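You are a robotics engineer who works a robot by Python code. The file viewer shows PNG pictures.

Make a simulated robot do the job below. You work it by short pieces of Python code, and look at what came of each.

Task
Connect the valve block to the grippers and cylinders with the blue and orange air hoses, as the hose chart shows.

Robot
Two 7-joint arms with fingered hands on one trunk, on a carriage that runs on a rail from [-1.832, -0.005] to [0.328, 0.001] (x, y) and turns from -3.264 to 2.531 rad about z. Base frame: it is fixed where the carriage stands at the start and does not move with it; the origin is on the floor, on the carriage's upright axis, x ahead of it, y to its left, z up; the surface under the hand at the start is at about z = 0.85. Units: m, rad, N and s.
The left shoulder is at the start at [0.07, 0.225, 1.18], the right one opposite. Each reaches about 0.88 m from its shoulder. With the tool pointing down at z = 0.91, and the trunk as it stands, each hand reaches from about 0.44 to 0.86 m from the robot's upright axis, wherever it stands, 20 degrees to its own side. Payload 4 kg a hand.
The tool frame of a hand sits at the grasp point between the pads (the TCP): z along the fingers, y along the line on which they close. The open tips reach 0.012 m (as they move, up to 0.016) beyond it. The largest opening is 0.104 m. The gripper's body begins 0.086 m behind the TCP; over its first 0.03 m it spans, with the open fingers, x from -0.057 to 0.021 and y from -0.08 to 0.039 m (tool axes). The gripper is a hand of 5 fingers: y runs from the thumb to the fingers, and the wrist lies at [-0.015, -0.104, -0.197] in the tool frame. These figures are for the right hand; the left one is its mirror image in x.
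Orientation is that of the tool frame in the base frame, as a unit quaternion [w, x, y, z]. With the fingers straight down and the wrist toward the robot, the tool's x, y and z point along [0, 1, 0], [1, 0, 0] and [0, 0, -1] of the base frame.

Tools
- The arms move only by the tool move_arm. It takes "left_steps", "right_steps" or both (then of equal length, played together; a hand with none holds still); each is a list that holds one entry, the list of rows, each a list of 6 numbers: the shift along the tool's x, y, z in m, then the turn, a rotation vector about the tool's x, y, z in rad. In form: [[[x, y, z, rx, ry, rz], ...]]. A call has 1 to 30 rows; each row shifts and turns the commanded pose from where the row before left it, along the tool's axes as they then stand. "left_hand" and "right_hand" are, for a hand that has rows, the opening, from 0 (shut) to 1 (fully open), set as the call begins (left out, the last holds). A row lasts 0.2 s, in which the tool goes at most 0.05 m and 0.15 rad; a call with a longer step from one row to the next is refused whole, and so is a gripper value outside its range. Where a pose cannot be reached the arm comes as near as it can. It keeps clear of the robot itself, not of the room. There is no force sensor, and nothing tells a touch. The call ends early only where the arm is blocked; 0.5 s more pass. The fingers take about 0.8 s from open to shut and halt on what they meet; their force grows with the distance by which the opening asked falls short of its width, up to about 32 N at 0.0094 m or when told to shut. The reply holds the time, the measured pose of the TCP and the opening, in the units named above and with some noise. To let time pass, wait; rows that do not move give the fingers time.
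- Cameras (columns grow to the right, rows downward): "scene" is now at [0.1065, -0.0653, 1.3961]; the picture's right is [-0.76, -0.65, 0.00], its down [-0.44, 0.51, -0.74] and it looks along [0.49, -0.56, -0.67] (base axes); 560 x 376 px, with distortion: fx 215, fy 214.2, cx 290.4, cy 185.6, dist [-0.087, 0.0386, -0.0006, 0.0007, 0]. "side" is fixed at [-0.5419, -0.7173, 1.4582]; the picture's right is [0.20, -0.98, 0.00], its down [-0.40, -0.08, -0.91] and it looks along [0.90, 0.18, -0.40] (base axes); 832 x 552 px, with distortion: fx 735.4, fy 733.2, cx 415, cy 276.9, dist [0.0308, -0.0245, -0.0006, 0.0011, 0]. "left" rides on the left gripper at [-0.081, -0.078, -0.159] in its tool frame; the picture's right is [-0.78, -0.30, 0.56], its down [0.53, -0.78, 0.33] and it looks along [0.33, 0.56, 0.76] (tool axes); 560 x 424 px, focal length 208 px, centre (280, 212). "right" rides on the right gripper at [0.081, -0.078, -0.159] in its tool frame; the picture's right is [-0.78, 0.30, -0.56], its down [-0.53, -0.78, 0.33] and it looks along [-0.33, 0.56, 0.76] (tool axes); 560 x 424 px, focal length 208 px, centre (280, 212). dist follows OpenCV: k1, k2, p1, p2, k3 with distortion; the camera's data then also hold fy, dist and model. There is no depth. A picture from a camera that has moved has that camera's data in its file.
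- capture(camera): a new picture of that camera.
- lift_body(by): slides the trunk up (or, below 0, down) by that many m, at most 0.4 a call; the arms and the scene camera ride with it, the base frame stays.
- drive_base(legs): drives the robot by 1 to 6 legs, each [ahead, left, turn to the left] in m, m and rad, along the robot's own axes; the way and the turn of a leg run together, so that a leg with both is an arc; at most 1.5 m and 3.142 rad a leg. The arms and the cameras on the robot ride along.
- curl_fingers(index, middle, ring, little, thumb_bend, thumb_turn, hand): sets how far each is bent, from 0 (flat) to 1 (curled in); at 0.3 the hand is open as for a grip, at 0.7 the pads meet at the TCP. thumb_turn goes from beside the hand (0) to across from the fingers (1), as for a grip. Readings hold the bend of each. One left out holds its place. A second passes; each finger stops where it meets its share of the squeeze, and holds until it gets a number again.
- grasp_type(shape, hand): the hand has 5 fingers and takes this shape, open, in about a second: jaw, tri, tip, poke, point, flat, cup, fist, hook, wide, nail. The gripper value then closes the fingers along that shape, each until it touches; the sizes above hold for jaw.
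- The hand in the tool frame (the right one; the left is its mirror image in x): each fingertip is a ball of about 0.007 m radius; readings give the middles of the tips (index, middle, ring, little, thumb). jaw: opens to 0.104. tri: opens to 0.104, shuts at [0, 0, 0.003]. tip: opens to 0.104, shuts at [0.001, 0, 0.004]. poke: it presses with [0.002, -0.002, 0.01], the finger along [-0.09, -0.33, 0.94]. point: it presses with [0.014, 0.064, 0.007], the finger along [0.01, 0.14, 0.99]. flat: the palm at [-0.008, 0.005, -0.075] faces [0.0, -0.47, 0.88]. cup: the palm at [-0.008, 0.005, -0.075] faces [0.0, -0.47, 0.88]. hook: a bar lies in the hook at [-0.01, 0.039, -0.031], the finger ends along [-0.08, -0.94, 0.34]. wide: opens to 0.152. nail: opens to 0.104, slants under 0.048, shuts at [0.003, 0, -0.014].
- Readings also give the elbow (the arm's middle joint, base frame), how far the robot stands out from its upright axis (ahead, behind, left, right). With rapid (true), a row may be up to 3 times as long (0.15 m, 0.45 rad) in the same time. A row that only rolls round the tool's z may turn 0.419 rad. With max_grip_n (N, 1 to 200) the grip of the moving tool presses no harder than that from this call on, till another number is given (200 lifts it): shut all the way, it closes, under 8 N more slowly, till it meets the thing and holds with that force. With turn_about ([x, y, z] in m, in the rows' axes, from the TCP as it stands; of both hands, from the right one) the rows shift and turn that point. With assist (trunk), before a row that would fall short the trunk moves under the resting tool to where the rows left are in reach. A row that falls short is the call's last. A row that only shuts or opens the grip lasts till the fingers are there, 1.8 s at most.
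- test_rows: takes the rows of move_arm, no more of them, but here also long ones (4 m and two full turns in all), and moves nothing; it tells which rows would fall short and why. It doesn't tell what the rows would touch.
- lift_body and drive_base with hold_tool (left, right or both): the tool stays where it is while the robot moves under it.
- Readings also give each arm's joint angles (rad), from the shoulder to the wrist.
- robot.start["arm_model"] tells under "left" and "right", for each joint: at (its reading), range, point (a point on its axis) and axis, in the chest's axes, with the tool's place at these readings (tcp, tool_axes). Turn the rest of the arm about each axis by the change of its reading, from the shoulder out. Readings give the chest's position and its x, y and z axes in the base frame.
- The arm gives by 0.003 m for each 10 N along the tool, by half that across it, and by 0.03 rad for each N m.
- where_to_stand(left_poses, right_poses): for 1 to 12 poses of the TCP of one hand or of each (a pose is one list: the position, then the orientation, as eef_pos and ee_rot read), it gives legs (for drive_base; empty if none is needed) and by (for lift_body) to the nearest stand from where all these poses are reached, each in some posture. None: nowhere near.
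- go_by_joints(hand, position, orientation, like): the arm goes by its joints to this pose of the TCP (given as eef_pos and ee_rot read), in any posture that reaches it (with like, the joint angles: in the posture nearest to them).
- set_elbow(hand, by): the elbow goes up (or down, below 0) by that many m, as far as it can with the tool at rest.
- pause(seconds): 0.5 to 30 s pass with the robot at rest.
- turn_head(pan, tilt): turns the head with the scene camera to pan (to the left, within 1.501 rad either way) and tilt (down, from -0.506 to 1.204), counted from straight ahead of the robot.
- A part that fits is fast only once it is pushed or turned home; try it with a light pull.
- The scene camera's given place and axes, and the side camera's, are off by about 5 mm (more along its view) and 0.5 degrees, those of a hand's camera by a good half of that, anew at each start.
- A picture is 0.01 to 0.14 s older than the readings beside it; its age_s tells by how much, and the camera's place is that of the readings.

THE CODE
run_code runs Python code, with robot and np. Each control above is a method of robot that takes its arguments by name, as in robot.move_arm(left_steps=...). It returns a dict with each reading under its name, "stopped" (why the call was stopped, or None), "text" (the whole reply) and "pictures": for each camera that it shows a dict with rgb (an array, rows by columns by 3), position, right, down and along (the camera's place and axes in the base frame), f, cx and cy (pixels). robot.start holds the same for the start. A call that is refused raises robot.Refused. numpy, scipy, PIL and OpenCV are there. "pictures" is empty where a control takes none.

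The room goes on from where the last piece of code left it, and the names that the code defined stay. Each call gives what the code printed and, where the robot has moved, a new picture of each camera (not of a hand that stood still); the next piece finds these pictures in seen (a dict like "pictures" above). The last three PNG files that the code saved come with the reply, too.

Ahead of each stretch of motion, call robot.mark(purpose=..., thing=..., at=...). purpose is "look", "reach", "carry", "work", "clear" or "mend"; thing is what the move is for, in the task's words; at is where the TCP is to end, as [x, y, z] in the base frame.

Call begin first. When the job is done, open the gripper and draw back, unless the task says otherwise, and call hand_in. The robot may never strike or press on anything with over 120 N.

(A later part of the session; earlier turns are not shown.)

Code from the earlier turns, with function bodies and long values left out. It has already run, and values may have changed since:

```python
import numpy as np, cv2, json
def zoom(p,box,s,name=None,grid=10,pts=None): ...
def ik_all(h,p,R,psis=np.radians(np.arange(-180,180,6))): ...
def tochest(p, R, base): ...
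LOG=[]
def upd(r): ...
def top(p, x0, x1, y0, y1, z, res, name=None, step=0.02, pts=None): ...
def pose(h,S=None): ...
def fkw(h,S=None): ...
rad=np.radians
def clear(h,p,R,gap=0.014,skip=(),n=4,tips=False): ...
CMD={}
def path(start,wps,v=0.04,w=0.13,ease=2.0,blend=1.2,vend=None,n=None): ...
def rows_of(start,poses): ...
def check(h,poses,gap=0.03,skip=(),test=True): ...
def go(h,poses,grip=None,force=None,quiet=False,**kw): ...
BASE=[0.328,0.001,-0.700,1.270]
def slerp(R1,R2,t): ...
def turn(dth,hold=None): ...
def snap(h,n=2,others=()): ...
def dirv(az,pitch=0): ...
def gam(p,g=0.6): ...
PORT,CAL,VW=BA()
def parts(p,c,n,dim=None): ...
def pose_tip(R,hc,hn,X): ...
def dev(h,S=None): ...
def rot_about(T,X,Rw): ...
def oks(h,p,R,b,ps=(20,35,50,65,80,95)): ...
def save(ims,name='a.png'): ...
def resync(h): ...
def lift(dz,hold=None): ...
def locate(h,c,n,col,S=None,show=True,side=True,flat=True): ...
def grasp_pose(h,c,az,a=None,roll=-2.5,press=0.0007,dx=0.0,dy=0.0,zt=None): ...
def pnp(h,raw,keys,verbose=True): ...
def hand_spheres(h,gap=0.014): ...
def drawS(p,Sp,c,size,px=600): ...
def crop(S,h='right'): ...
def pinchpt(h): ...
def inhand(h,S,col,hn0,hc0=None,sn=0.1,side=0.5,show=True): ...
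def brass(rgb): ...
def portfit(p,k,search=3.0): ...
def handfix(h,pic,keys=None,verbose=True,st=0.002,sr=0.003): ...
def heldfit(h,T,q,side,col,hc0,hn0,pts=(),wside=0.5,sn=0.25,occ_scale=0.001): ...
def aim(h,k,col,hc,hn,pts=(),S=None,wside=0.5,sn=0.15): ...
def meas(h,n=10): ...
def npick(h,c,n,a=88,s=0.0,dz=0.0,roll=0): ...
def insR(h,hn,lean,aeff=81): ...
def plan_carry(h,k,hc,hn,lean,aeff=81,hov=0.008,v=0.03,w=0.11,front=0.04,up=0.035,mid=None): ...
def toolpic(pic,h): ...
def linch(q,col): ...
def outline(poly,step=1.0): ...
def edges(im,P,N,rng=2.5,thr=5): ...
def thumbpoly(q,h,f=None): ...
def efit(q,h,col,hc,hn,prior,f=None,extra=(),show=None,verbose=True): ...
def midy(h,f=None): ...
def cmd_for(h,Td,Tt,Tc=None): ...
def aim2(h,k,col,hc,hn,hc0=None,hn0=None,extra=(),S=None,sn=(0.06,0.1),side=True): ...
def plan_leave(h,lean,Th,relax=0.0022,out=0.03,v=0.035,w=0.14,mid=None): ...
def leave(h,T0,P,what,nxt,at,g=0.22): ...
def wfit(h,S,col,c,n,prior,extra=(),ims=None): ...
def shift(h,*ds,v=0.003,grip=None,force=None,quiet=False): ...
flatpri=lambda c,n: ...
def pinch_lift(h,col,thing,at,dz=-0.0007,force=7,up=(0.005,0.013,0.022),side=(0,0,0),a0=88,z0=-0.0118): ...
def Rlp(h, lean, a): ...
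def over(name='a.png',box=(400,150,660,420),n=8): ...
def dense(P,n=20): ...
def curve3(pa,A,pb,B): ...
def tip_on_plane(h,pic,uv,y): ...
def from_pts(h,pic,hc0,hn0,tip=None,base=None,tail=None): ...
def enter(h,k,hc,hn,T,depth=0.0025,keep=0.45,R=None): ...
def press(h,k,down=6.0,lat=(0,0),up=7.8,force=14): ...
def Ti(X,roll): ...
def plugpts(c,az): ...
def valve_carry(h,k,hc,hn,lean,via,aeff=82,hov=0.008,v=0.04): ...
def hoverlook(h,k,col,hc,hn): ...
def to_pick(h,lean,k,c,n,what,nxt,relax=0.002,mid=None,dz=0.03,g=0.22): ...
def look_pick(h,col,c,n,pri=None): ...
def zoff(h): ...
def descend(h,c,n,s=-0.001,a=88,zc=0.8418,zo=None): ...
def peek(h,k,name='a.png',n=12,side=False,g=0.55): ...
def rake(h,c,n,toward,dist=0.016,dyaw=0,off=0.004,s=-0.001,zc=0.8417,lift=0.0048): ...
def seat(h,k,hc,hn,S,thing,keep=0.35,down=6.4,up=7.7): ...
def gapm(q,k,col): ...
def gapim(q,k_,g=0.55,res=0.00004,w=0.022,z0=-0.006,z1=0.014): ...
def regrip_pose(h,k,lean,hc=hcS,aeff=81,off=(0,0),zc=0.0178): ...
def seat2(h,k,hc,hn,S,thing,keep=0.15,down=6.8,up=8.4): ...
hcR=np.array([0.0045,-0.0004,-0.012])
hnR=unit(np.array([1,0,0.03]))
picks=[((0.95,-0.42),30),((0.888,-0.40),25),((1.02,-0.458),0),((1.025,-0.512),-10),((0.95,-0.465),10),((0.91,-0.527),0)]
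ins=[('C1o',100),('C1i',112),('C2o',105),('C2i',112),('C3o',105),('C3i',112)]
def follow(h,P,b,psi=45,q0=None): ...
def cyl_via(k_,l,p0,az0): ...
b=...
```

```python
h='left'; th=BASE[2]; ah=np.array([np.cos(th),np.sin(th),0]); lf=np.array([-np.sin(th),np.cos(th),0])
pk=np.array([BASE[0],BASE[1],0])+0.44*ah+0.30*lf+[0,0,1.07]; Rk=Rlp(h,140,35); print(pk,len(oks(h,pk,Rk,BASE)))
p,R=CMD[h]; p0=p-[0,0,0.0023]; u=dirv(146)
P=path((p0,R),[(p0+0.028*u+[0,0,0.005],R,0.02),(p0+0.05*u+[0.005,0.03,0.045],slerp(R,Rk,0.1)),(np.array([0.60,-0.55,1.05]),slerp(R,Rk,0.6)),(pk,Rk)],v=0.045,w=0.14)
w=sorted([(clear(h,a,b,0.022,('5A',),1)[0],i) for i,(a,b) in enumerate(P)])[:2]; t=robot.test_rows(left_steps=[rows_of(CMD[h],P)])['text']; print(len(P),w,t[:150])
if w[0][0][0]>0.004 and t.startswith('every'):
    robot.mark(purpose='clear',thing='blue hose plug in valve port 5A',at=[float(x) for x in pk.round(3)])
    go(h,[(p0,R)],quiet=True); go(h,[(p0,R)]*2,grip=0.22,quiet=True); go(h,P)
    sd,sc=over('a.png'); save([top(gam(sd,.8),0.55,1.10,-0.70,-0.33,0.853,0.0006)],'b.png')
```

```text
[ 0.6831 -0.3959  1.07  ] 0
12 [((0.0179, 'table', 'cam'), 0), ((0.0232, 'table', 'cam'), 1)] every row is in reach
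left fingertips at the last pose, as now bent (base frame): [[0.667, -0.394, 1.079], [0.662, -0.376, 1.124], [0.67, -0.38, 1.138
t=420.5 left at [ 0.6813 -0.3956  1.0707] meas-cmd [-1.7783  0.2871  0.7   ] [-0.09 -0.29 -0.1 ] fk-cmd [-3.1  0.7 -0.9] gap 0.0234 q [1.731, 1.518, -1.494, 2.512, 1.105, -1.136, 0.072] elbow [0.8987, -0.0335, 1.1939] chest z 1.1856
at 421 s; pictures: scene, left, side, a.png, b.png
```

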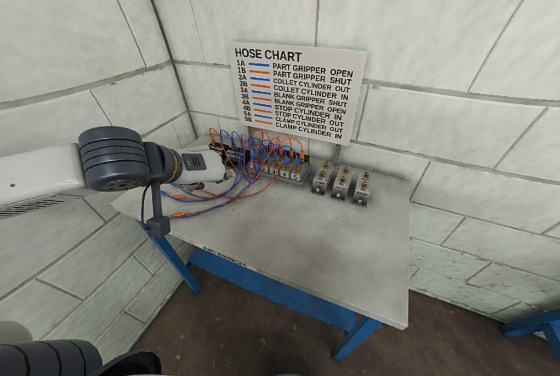

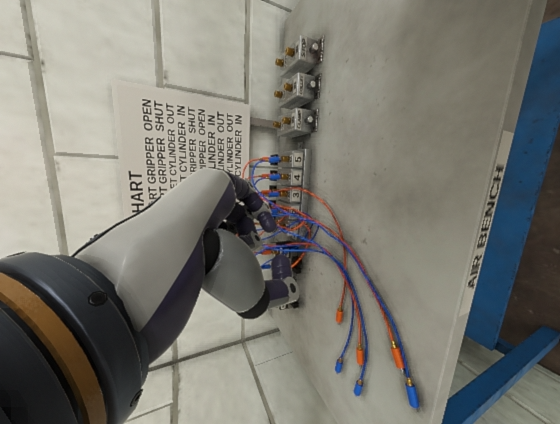

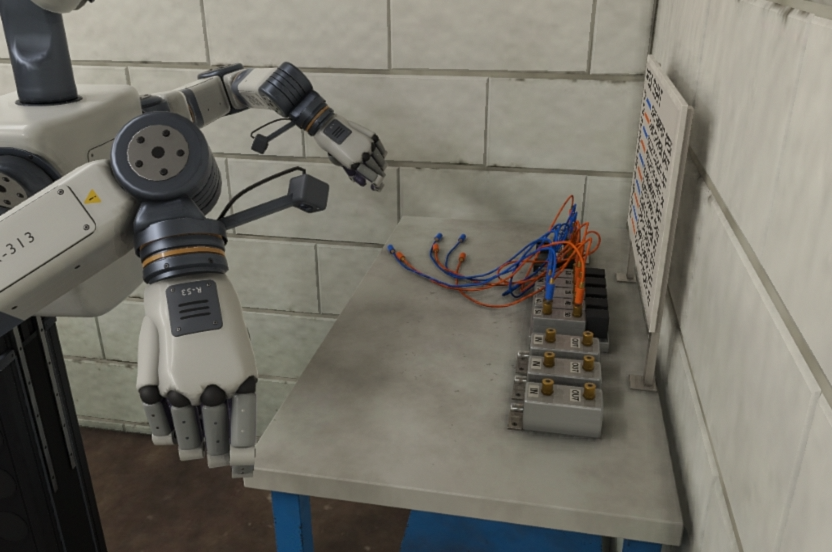

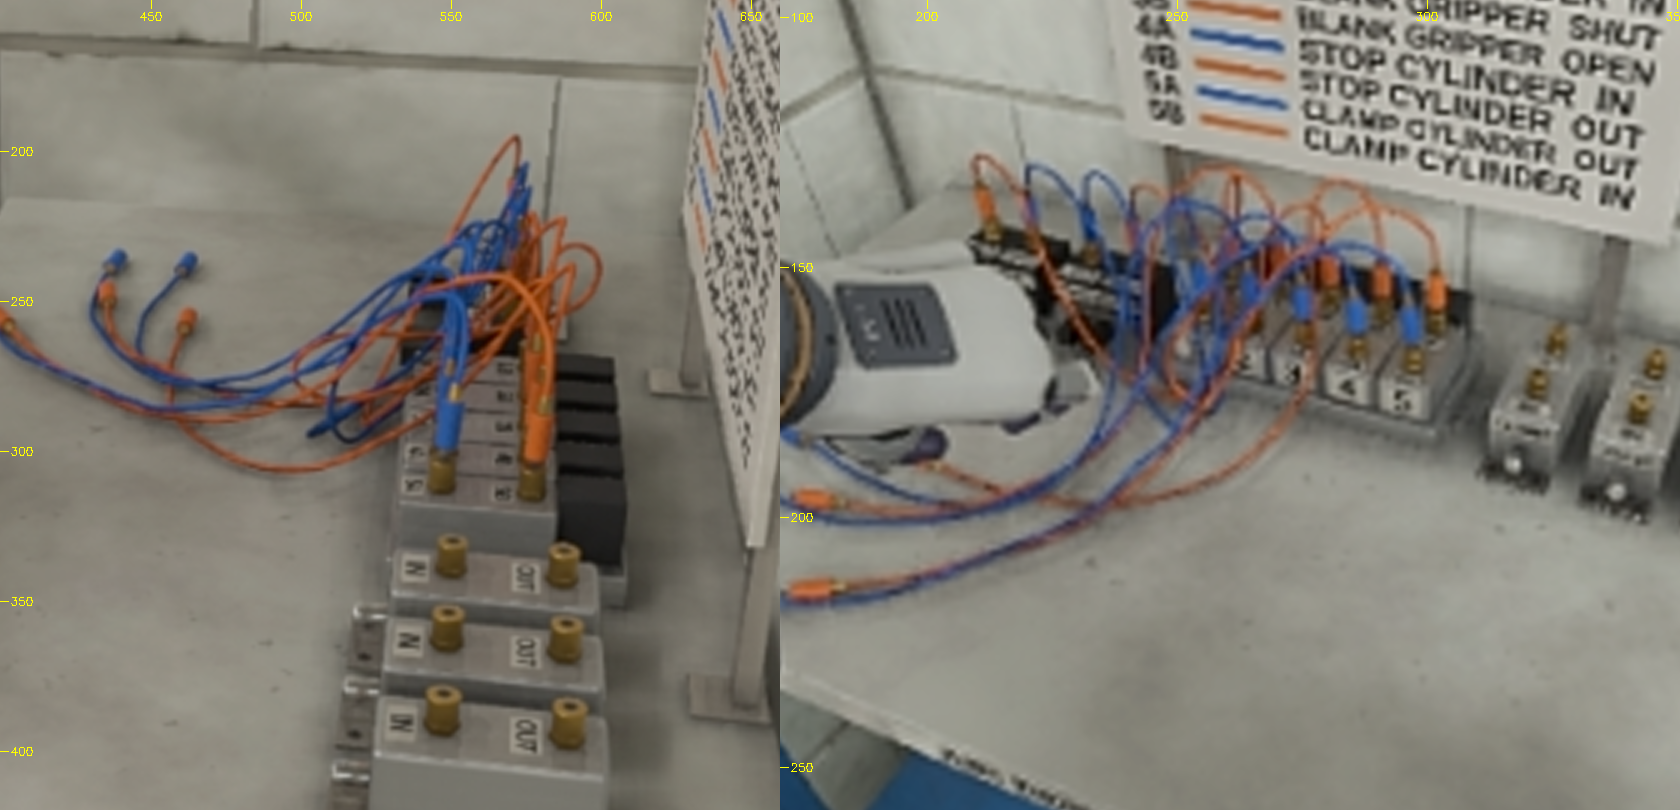

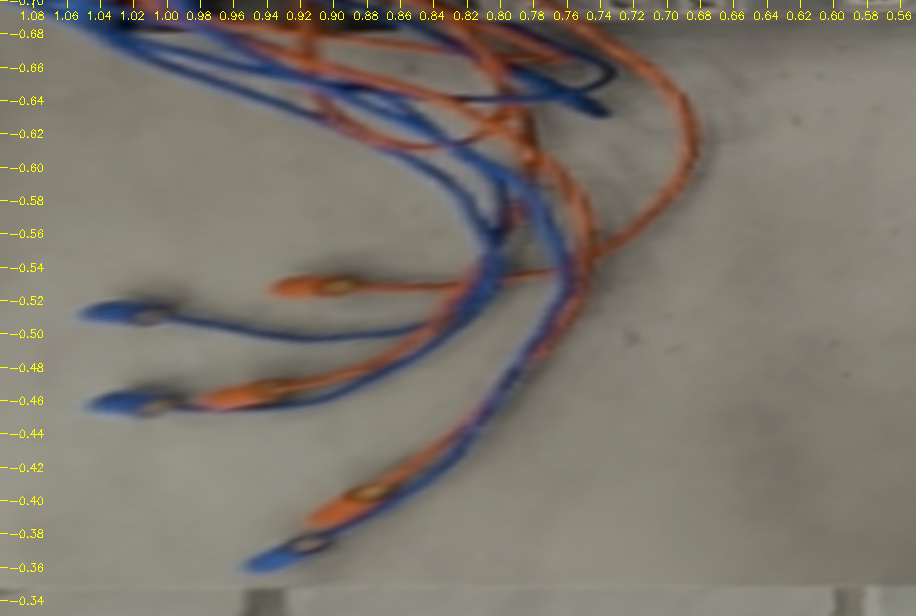

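```python
X=snap('left',16); ql=X['left']
save([top(gam(ql,.7),0.62,1.08,-0.68,-0.33,0.8535,0.0004)],'a.png')
save([zoom(gam(ql,.7),(255,135,425,420),4,grid=20)],'b.png')
```

```text
at 421 s; pictures: a.png, b.png
```

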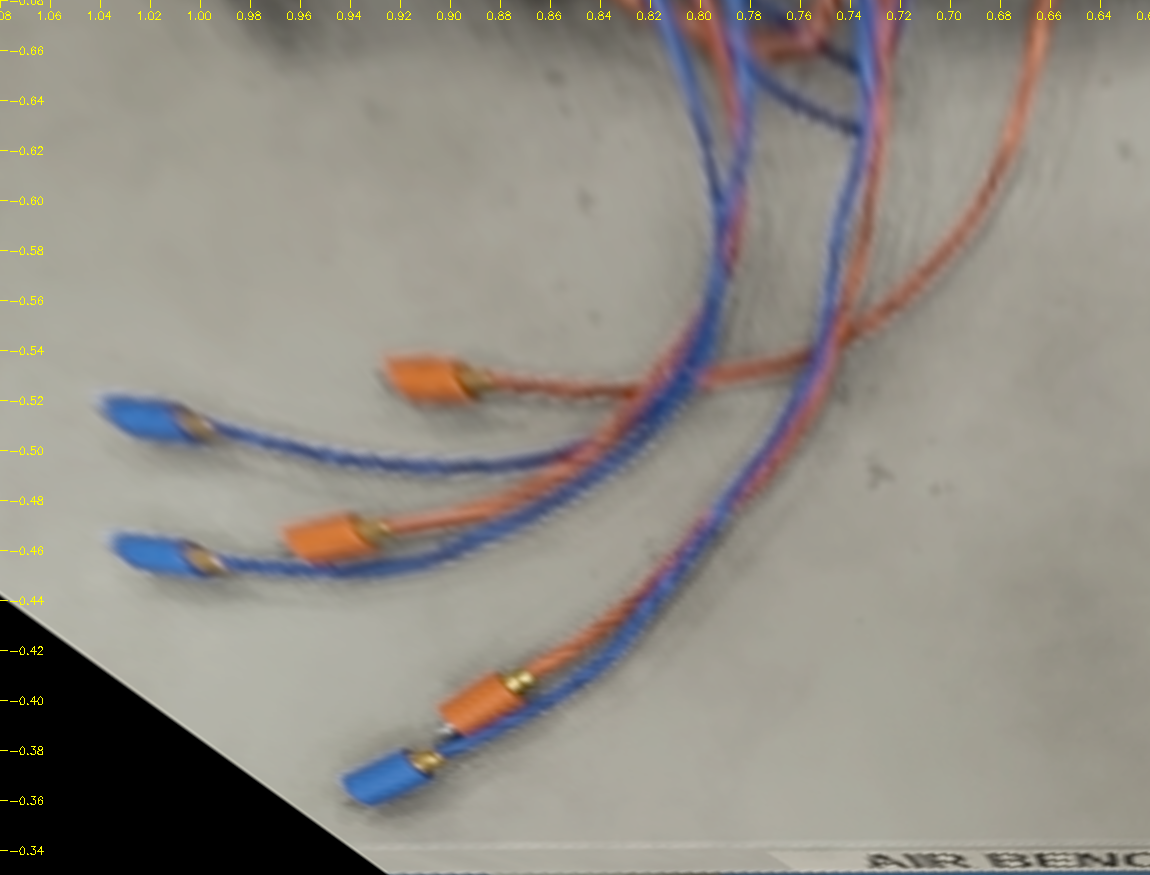

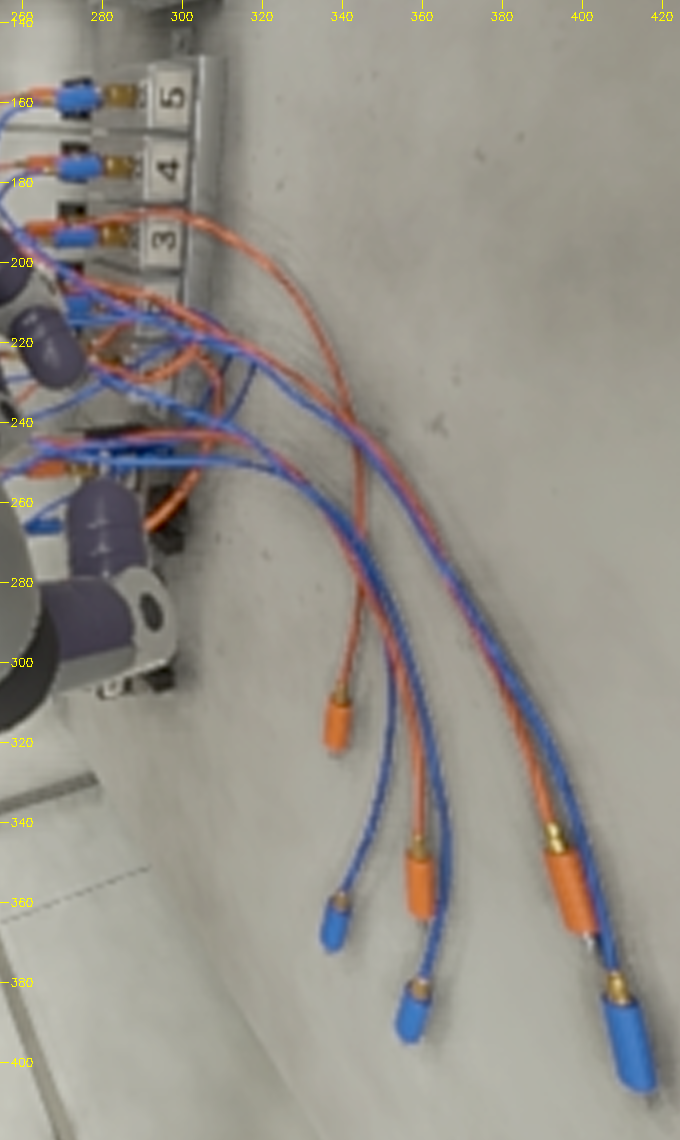

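```python
robot.mark(purpose='reach',thing='far plug of the blue hose from valve port 5A',at=[0.925,-0.37,0.842])
turn(0.05-BASE[2])
upd(robot.turn_head(pan=-1.1,tilt=0.75)); print(BASE)
h='right'; resync('right'); resync('left'); print(CMD[h][0],CMD[h][1].round(3))
```

```text
base [0.3248, 0.0006, 0.045] [0.3276 0.0002 0.0448 1.1856]
left meas-cmd [-2.4 -2.1  0.5] [ 0.24 -0.32 -0.01] fk-cmd [-1.  -2.2 -1.6]
right meas-cmd [ 0.  -0.8  0.8] [-0.33  0.05  0.02] fk-cmd [ 0.1  0.2 -0.9]
[0.328, 0.001, np.float64(0.04490740958686391), 1.1845]
resync right [-0.1 -0.8 -0.8] [-0.18 -0.03 -0.05]
resync left [-1.6 -2.3 -1.4] [ 0.32 -0.2  -0.01]
[ 0.7858 -0.4934  1.1084] [[ 0.91   0.414  0.032]
 [ 0.414 -0.91   0.014]
 [ 0.035  0.    -0.999]]
at 426 s; pictures: scene, right, left, side
```

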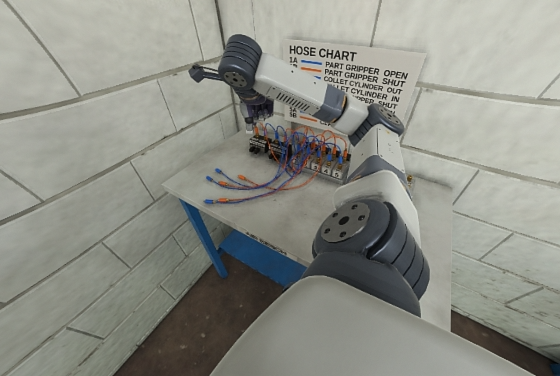

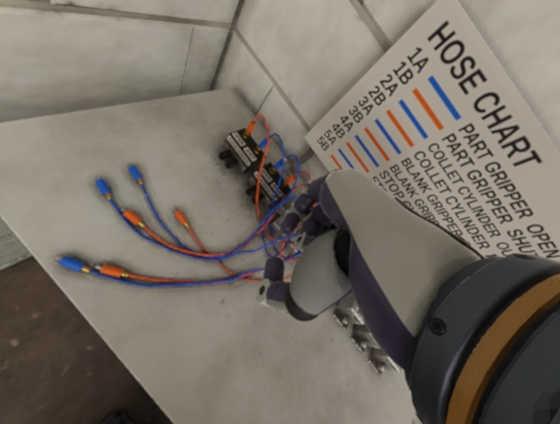

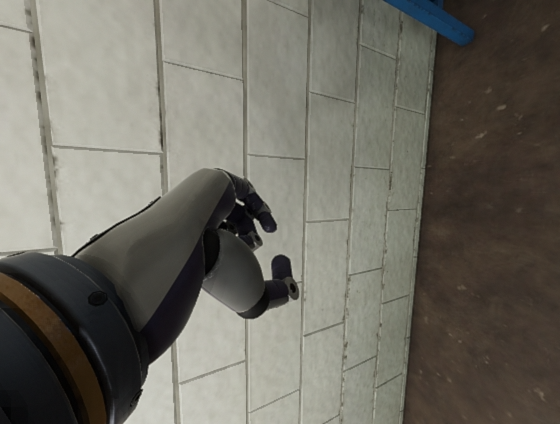

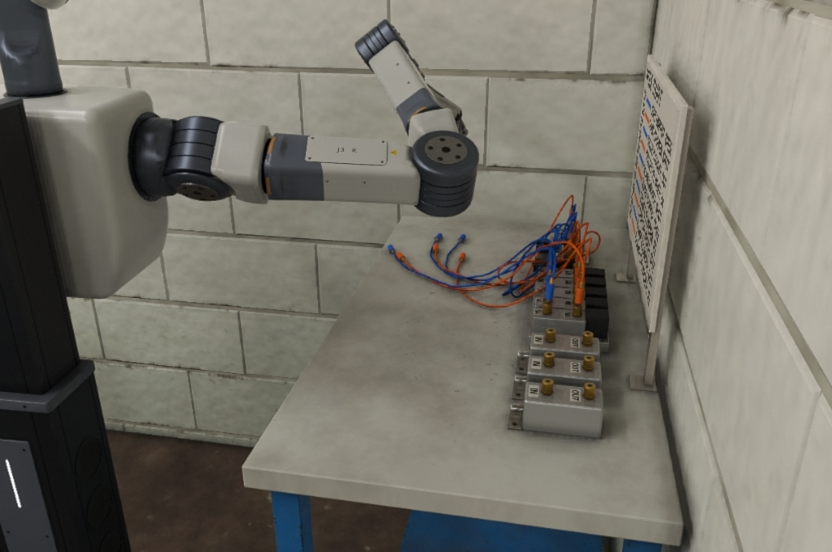

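```python
h='right'; c=np.array([0.9255,-0.3695,0.8543]); n=dirv(22)
Th=npick(h,c,n,88,dz=0.03)
P=path(CMD[h],[(Th[0]+[-0.01,-0.01,0.05],Th[1]),(Th[0],Th[1],0.02)],v=0.045,w=0.14); check(h,P,0.022)
robot.mark(purpose='reach',thing='far plug of the blue hose from valve port 5A',at=[0.925,-0.37,0.842])
go(h,P); c1,n1,S=look_pick(h,'b',c,n); print(c1,n1,zoff(h))
```

```text
11 rows; clearance [((0.029, 'table', 'thumb'), 10), ((0.0333, 'table', 'thumb'), 9), ((0.0457, 'table', 'thumb'), 8)]
every row is in reach
right fingertips at the last pose, as now bent (base frame): [[0.932, -0.388, 0.885], [0.913, -0.372, 0.919], [0.896, -0.375, 0.926], [0.885, -0.377, 0.932], [0.917, -0.352, 0.886]]
t=428.8 right at [ 0.9228 -0.3713  0.8703] meas-cmd [-0.7523 -0.4738  0.2891] [-0.29  0.08 -0.1 ] fk-cmd [-1.4 -1.6 -0.1] gap 0.0238 q [0.808, 0.85, -0.848, 1.658, 0.45, -1.803, 1.721] elbow [0.595, -0.4573, 1.0336] chest z 1.1873
plug [ 0.9239 -0.3684  0.8543] az 24.5 pitch 0.0
plug [ 0.9239 -0.3684  0.8543] az 24.5 pitch 0.0
[ 0.9239 -0.3684  0.8543] [0.9101 0.4144 0.0004] 0.00011540278774035961
at 429 s; pictures: scene, right, side, a.png
```

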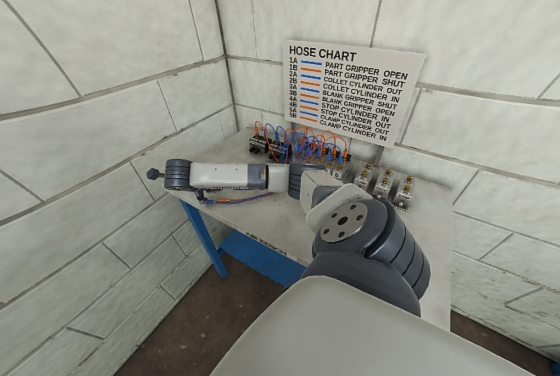

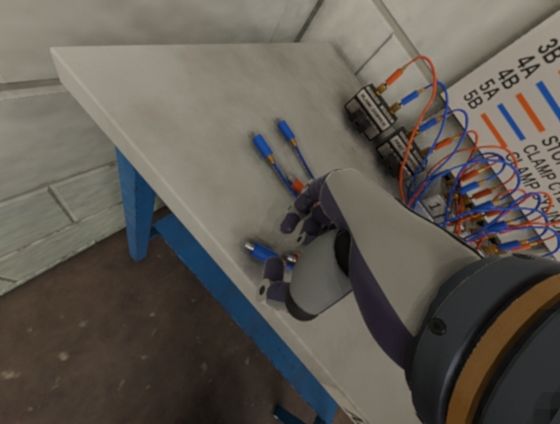

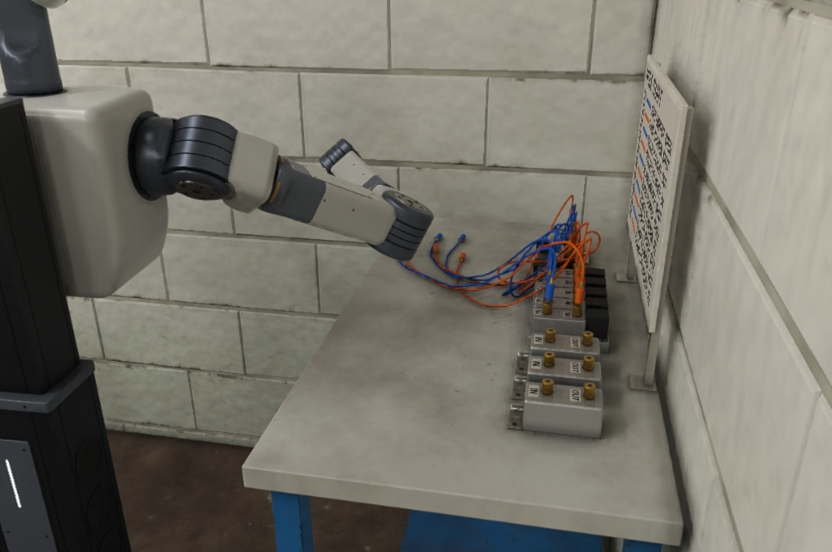

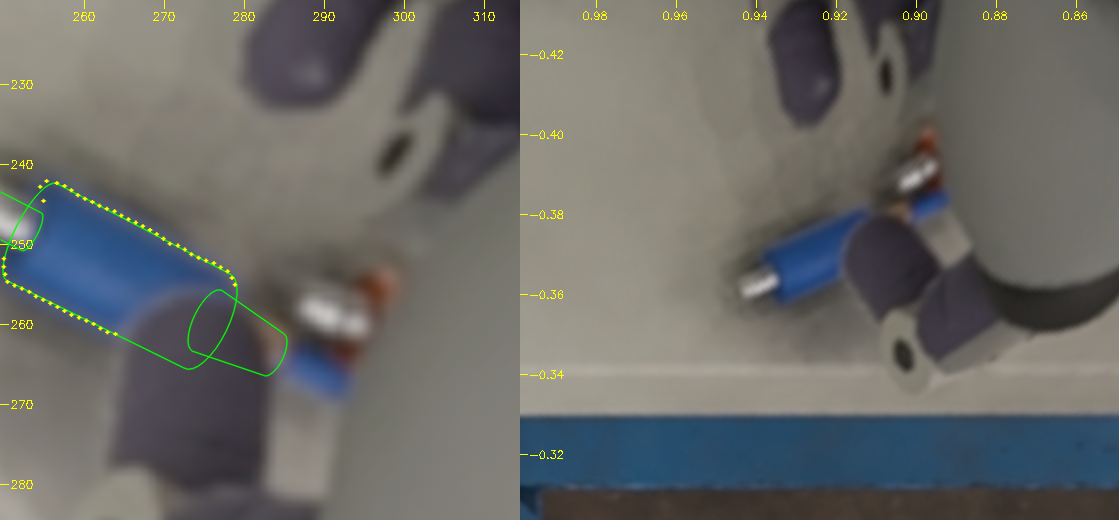

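```python
descend(h,c1,n1)
hc0,hn0,HC,HN=pinch_lift(h,'b','blue hose from 5A to CLAMP cylinder OUT',PORT['C1o']+[0,0,0.025],dz=0,z0=-0.0118); print(HC,HN)
```

```text
t=430.5 right at [ 0.9205 -0.3708  0.8439] meas-cmd [-0.5844 -0.6     2.1808] [-0.3  -0.06 -0.36] fk-cmd [-1.2 -2.6  0.9] gap 0.023 q [0.759, 0.852, -0.86, 1.644, 0.426, -1.728, 1.717] elbow [0.5906, -0.4582, 1.0255] chest z 1.1873
t=431.9 right at [ 0.9207 -0.3706  0.8434] meas-cmd [-0.3844 -0.4     1.6808] [-0.27 -0.17 -0.36] fk-cmd [-0.6 -1.4  0.1] gap 0.0088 q [0.759, 0.85, -0.862, 1.644, 0.424, -1.726, 1.717] elbow [0.5906, -0.4582, 1.0255] chest z 1.1873
 tips idx [  3.1   9.7 -14. ] mid [ -7.8  -2.8 -52. ] thumb [  3.  -13.3 -15.9] bend [0.75, 0.96, 0.98, 0.99, 0.5, 1.0]
 in hand mm [  3.9  -0.5 -11.9] n [ 0.999 -0.019  0.028] a 88.4 tip [ 26.4  -0.9 -11.3] fat [ 0.02 -0.62] pts 47 4 rms 0.22
t=433.0 right at [ 0.9211 -0.3711  0.8636] meas-cmd [ 0.0156 -0.9    -0.1192] [-0.21  0.08 -0.25] fk-cmd [-1.  -0.7 -0.3] gap 0.0079 q [0.784, 0.859, -0.843, 1.674, 0.443, -1.772, 1.698] elbow [0.5935, -0.4613, 1.0335] chest z 1.1872
 tips idx [  4.1   9.8 -14.2] mid [ -8.3  -1.9 -58. ] thumb [  3.  -12.8 -15.2] bend [0.75, 1.0, 1.0, 1.0, 0.5, 1.0]
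 in hand mm [  3.9  -0.6 -11. ] n [ 0.999 -0.033  0.004] a 89.8 tip [ 26.4  -1.3 -11. ] fat [-0.22 -0.72] pts 46 4 rms 0.13
[ 0.0039 -0.0006 -0.011 ] [ 0.9995 -0.0329  0.004 ]
at 433 s; pictures: scene, right, side, a.png
```

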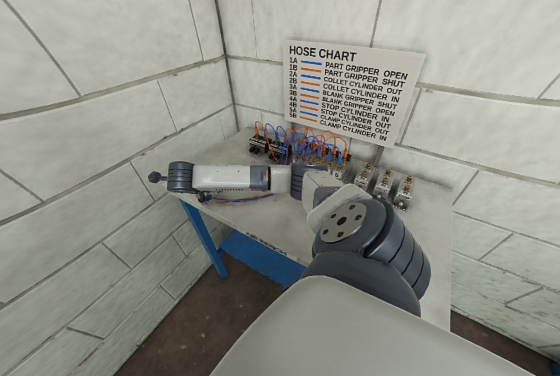

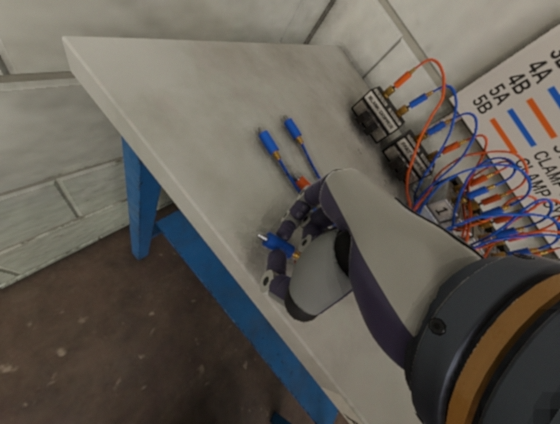

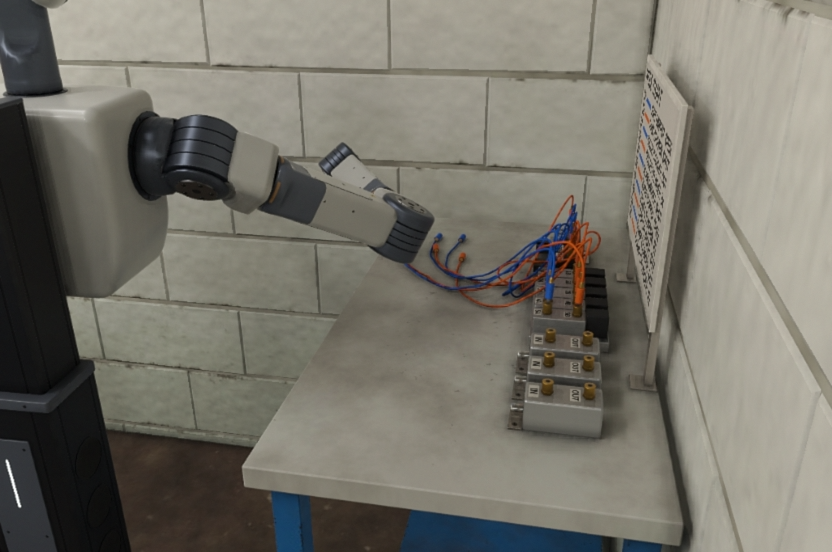

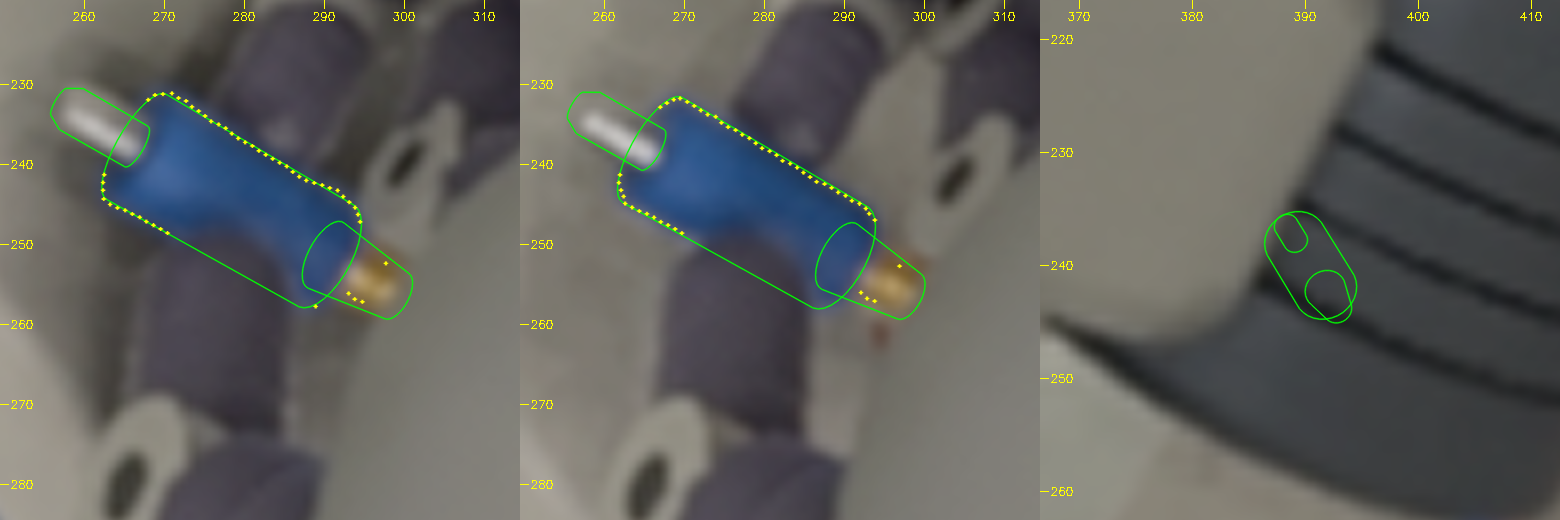

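```python
def test_all(h,P):
    n=len(P); idx=np.unique(np.linspace(0,n-1,min(n,30)).round().astype(int)); return robot.test_rows(**{h+'_steps':[rows_of(CMD[h],[P[i] for i in idx])]})['text']
k='C1o'
via=[(np.array([0.875,-0.40,0.935]),Rlp(h,40,4)),(np.array([0.745,-0.495,0.98]),Rlp(h,78,10)),(np.array([0.59,-0.585,1.005]),Rlp(h,104,28)),(np.array([0.505,-0.69,1.025]),Rlp(h,102,64))]
P=valve_carry(h,k,HC,HN,98,via,aeff=81,v=0.045)
Qs=[follow(h,P[::2],BASE,psi) for psi in (30,50)]
for i in range(len(Qs[0])): print('   ',P[2*i][0].round(2),*[' '.join('%5.2f'%x for x in Q[i])+' |' if Q[i] is not None else ' '*41+' |' for Q in Qs])
```

```text
seat [(0.0076, 'table', 'cam'), (0.0128, 'C1i', 'index'), (0.0215, 'C2i', 'thumb'), (0.0259, 'C2o', 'thumb')]
29 rows; clearance [((0.0216, 'table', 'cam'), 28), ((0.0233, 'table', 'cam'), 27), ((0.0289, 'table', 'cam'), 26)]
every row is in reach
right fingertips at the last pose, as now bent (base frame): [[0.5, -0.779, 0.95], [0.482, -0.739, 0.969], [0.478, -0.734, 0.987], [0.476, -0.732, 0.999], [0.477, -0.781, 0.951]]
    [ 0.92 -0.37  0.87]  0.49  0.47 -0.19  1.70 -0.08 -1.87  1.16 |  0.60  0.71 -0.49  1.70  0.22 -1.85  1.44 |
    [ 0.89 -0.39  0.92]  0.47  0.53 -0.10  1.86 -0.01 -1.95  0.91 |  0.55  0.80 -0.37  1.86  0.29 -1.91  1.21 |
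    [ 0.85 -0.42  0.94]  0.38  0.60  0.07  2.01  0.11 -1.95  0.65 |  0.39  0.88 -0.14  2.01  0.39 -1.88  0.96 |
    [ 0.81 -0.45  0.96]  0.23  0.65  0.29  2.13  0.29 -1.91  0.40 |  0.13  0.94  0.18  2.13  0.52 -1.78  0.70 |
    [ 0.76 -0.48  0.97]  0.08  0.69  0.54  2.19  0.51 -1.87  0.15 | -0.14  0.95  0.53  2.19  0.71 -1.68  0.41 |
    [ 0.71 -0.51  0.99] -0.09  0.69  0.83  2.25  0.71 -1.83 -0.14 | -0.42  0.89  0.89  2.25  0.88 -1.60  0.09 |
    [ 0.65 -0.55  0.99] -0.29  0.64  1.13  2.29  0.90 -1.77 -0.46 | -0.66  0.76  1.21  2.29  1.04 -1.50 -0.28 |
    [ 0.6  -0.58  1.  ] -0.43  0.57  1.40  2.27  1.08 -1.71 -0.80 | -0.80  0.62  1.44  2.27  1.21 -1.42 -0.66 |
    [ 0.56 -0.62  1.01] -0.50  0.47  1.51  2.28  1.07 -1.58 -1.04 | -0.84  0.49  1.51  2.28  1.18 -1.29 -0.90 |
    [ 0.53 -0.66  1.02] -0.52  0.37  1.58  2.27  1.06 -1.39 -1.28 | -0.85  0.37  1.54  2.27  1.14 -1.10 -1.12 |
    [ 0.51 -0.69  1.02] -0.53  0.27  1.62  2.20  1.09 -1.17 -1.54 | -0.84  0.27  1.53  2.20  1.14 -0.88 -1.37 |
    [ 0.5  -0.73  1.  ] -0.49  0.22  1.57  2.07  1.12 -0.92 -1.79 | -0.79  0.24  1.45  2.07  1.15 -0.64 -1.60 |
    [ 0.49 -0.77  0.98] -0.47  0.21  1.53  1.92  1.22 -0.72 -2.05 | -0.75  0.24  1.38  1.92  1.27 -0.44 -1.88 |
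    [ 0.49 -0.79  0.96] -0.45  0.23  1.50  1.82  1.29 -0.67 -2.15 | -0.73  0.27  1.35  1.82  1.38 -0.40 -2.02 |
    [ 0.49 -0.79  0.95] -0.45  0.24  1.49  1.79  1.31 -0.66 -2.19 | -0.72  0.28  1.33  1.79  1.42 -0.39 -2.08 |
at 433 s; pictures: scene, side
```

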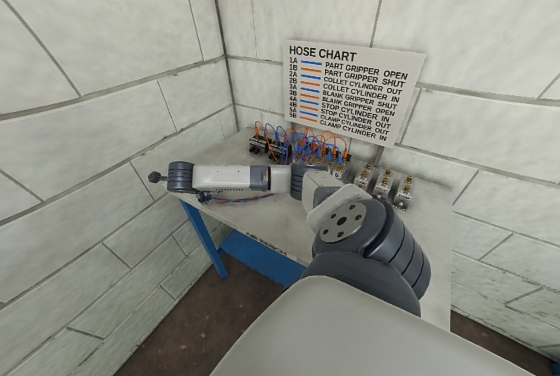

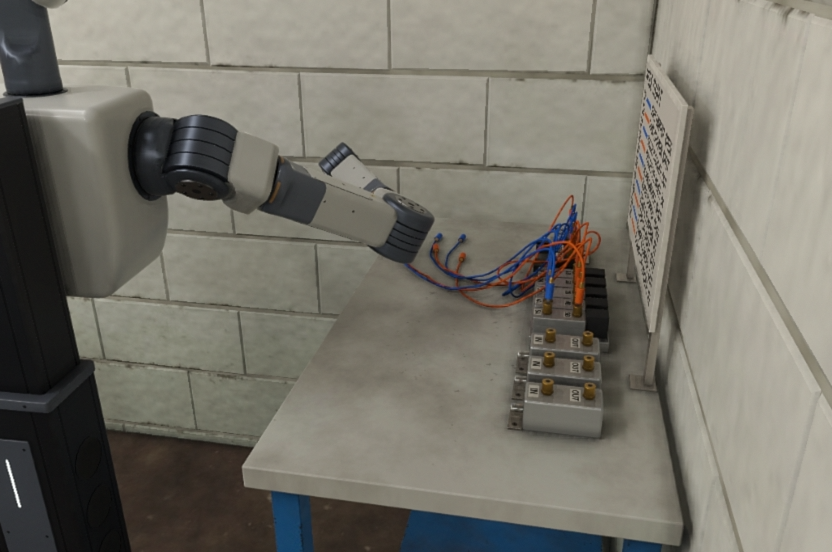

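```python
P=valve_carry(h,k,HC,HN,98,via,aeff=80.5,v=0.045)
w=min(clear(h,p,R,0.009,(),1)[0][0] for p,R in P)
if w>0.004 and test_all(h,P).startswith('every'):
    go(h,P,grip=0,force=8); S=hoverlook(h,k,'b',HC,HN)
```

```text
seat [(0.009, 'table', 'cam'), (0.0132, 'C1i', 'index'), (0.022, 'C2i', 'thumb'), (0.026, 'C2o', 'thumb')]
29 rows; clearance [((0.023, 'table', 'cam'), 28), ((0.0247, 'table', 'cam'), 27), ((0.0293, 'table', 'thumb'), 0)]
every row is in reach
right fingertips at the last pose, as now bent (base frame): [[0.5, -0.779, 0.95], [0.482, -0.74, 0.969], [0.479, -0.735, 0.987], [0.476, -0.732, 1.0], [0.477, -0.781, 0.951]]
STOPPED stopped in row 27 (right hand): the arm was blocked; the commanded pose is now the measured one
t: 440.7
left_eef_pos: [0.754, 0.3192, 1.0701]
left_ee_rot: [-0.116, 0.88, 0.365, 0.28]
left_finger_gap: 0.0234
left_shape: nail
left_bend: [0.72, 0.93, 0.95, 0.96, 0.5, 1.0]
left_fingertips: [[-0.003, 0.0186, -0.0139], [0.0087, -0.004, -0.0474], [0.0246, -0.0066, -0.0545], [0.036, -0.0088, -0.0619], [-0.0021, -0.0192, -0.0152]]
left_joint angles: [1.735, 1.515, -1.491, 2.51, 1.108, -1.141, 0.072]
left_elbow: [0.4103, 0.5703, 1.1958]
right_eef_pos: [0.4855, -0.7803, 0.968]
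right_ee_rot: [0.488, 0.509, 0.572, -0.42]
right_finger_gap: 0.0067
right_shape: nail
right_bend: [0.75, 1.0, 1.0, 1.0, 0.
t=440.7 right at [ 0.4855 -0.7803  0.968 ] meas-cmd [-6.6616 14.5591 18.3512] [ 0.25  0.97 -0.22] fk-cmd [-8.4 15.2 17. ] gap 0.0067 q [-0.642, 0.239, 1.424, 1.873, 1.283, -0.539, -1.99] elbow [0.22, -0.3298, 0.9231] chest z 1.1848
handfix [0. 0. 0.] [0. 0. 0.] []
 in hand mm [  3.1  -0.5 -10.4] n [ 0.999 -0.045 -0.018] a 91.0 tip [ 25.6  -1.5 -10.8] fat [-0.38 -0.88] pts 41 5 rms 0.29
 fit tip px [256.7 233.2]
at 441 s; pictures: scene, right, side, a.png
```

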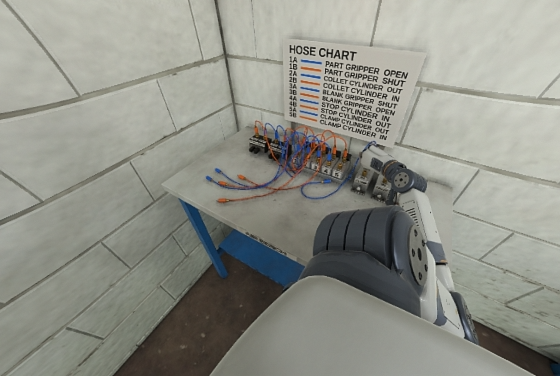

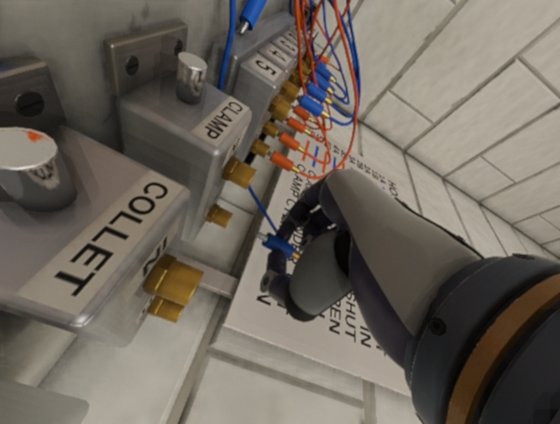

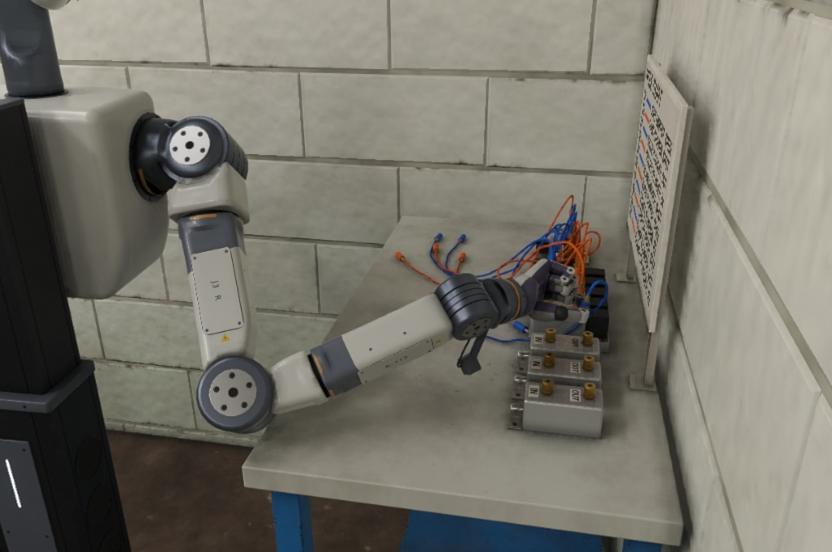

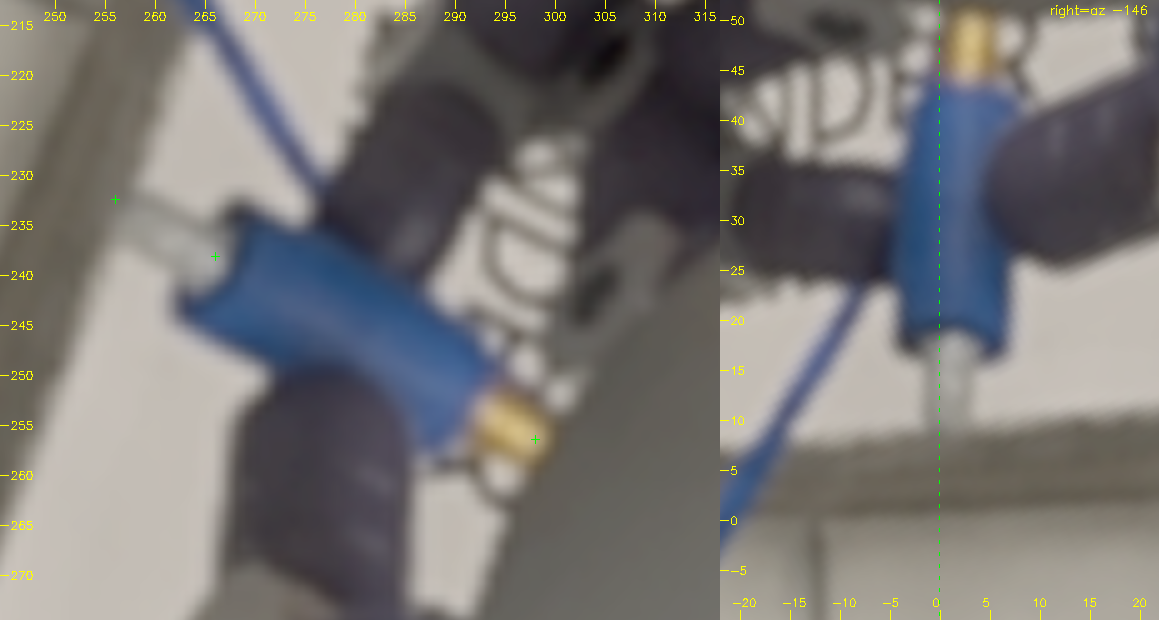

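```python
print(LOG[-1].keys() if LOG else None)
print(LOG[-1].get('text','')[:2500])
CMD[h]=pose(h); print(CMD[h][0], fkw(h)[0])
X=snap(h,16,others=('scene',)); T2,q2=handfix(h,X[h])
save([zoom(gam(q2,.6),(195,0,375,200),5,grid=20)],'a.png')
save([zoom(gam(X['side'],.8),(460,220,640,400),5,grid=20),zoom(gam(X['scene'],.8),(270,110,400,220),7,grid=20)],'b.png')
save([zoom(gam(X['side'],.8),(170,310,370,500),4,grid=20)],'c.png')
```

```text
dict_keys(['stopped', 'text', 't', 'left_eef_pos', 'left_ee_rot', 'left_finger_gap', 'left_shape', 'left_bend', 'left_fingertips', 'left_joint angles', 'left_elbow', 'right_eef_pos', 'right_ee_rot', 'right_finger_gap', 'right_shape', 'right_bend', 'right_fingertips', 'right_joint angles', 'right_elbow', "right joints allow a turn about the tool's z of", 'trunk travel left (down, up)', 'robot x, y, heading', 'stands out', 'chest position', 'chest axes', 'head pan, tilt', 'stopped in row 27 (right hand)', 'cmd'])
t: 440.7
left_eef_pos: [0.754, 0.3192, 1.0701]
left_ee_rot: [-0.116, 0.88, 0.365, 0.28]
left_finger_gap: 0.0234
left_shape: nail
left_bend: [0.72, 0.93, 0.95, 0.96, 0.5, 1.0]
left_fingertips: [[-0.003, 0.0186, -0.0139], [0.0087, -0.004, -0.0474], [0.0246, -0.0066, -0.0545], [0.036, -0.0088, -0.0619], [-0.0021, -0.0192, -0.0152]]
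left_joint angles: [1.735, 1.515, -1.491, 2.51, 1.108, -1.141, 0.072]
left_elbow: [0.4103, 0.5703, 1.1958]
right_eef_pos: [0.4855, -0.7803, 0.968]
right_ee_rot: [0.488, 0.509, 0.572, -0.42]
right_finger_gap: 0.0067
right_shape: nail
right_bend: [0.75, 1.0, 1.0, 1.0, 0.5, 1.0]
right_fingertips: [[0.0038, 0.0083, -0.0138], [-0.0083, -0.0019, -0.058], [-0.0244, -0.0042, -0.066], [-0.0371, -0.0058, -0.071], [0.003, -0.0128, -0.0152]]
right_joint angles: [-0.642, 0.239, 1.424, 1.873, 1.283, -0.539, -1.99]
right_elbow: [0.22, -0.3298, 0.9231]
right joints allow a turn about the tool's z of: [6.283, -3.316]
trunk travel left (down, up): [-0.681, 0.259]
robot x, y, heading: [0.3248, 0.0006, 0.043]
stands out: [0.473, 2.383, 0.632, 0.783]
chest position: [0.3261, 0.0024, 1.1848]
chest axes: [[0.999, 0.044, -0.0005], [-0.044, 0.999, -0.0016], [0.0004, 0.0016, 1.0]]
head pan, tilt: [-1.098, 0.75]
stopped in row 27 (right hand): the arm was blocked; the commanded pose is now the measured one
[ 0.4855 -0.7803  0.968 ] [ 0.4837 -0.7797  0.9667]
handfix [-0.7 -1.2 -3. ] [-0.01  0.23 -0.02] [('4B', [-0.6, 0.1]), ('5B', [-0.1, -0.4]), ('C1i', [0.0, 0.3]), ('C1o', [0.3, -0.1]), ('C2o', [0.0, 0.1])]
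at 441 s; pictures: a.png, b.png, c.png
```

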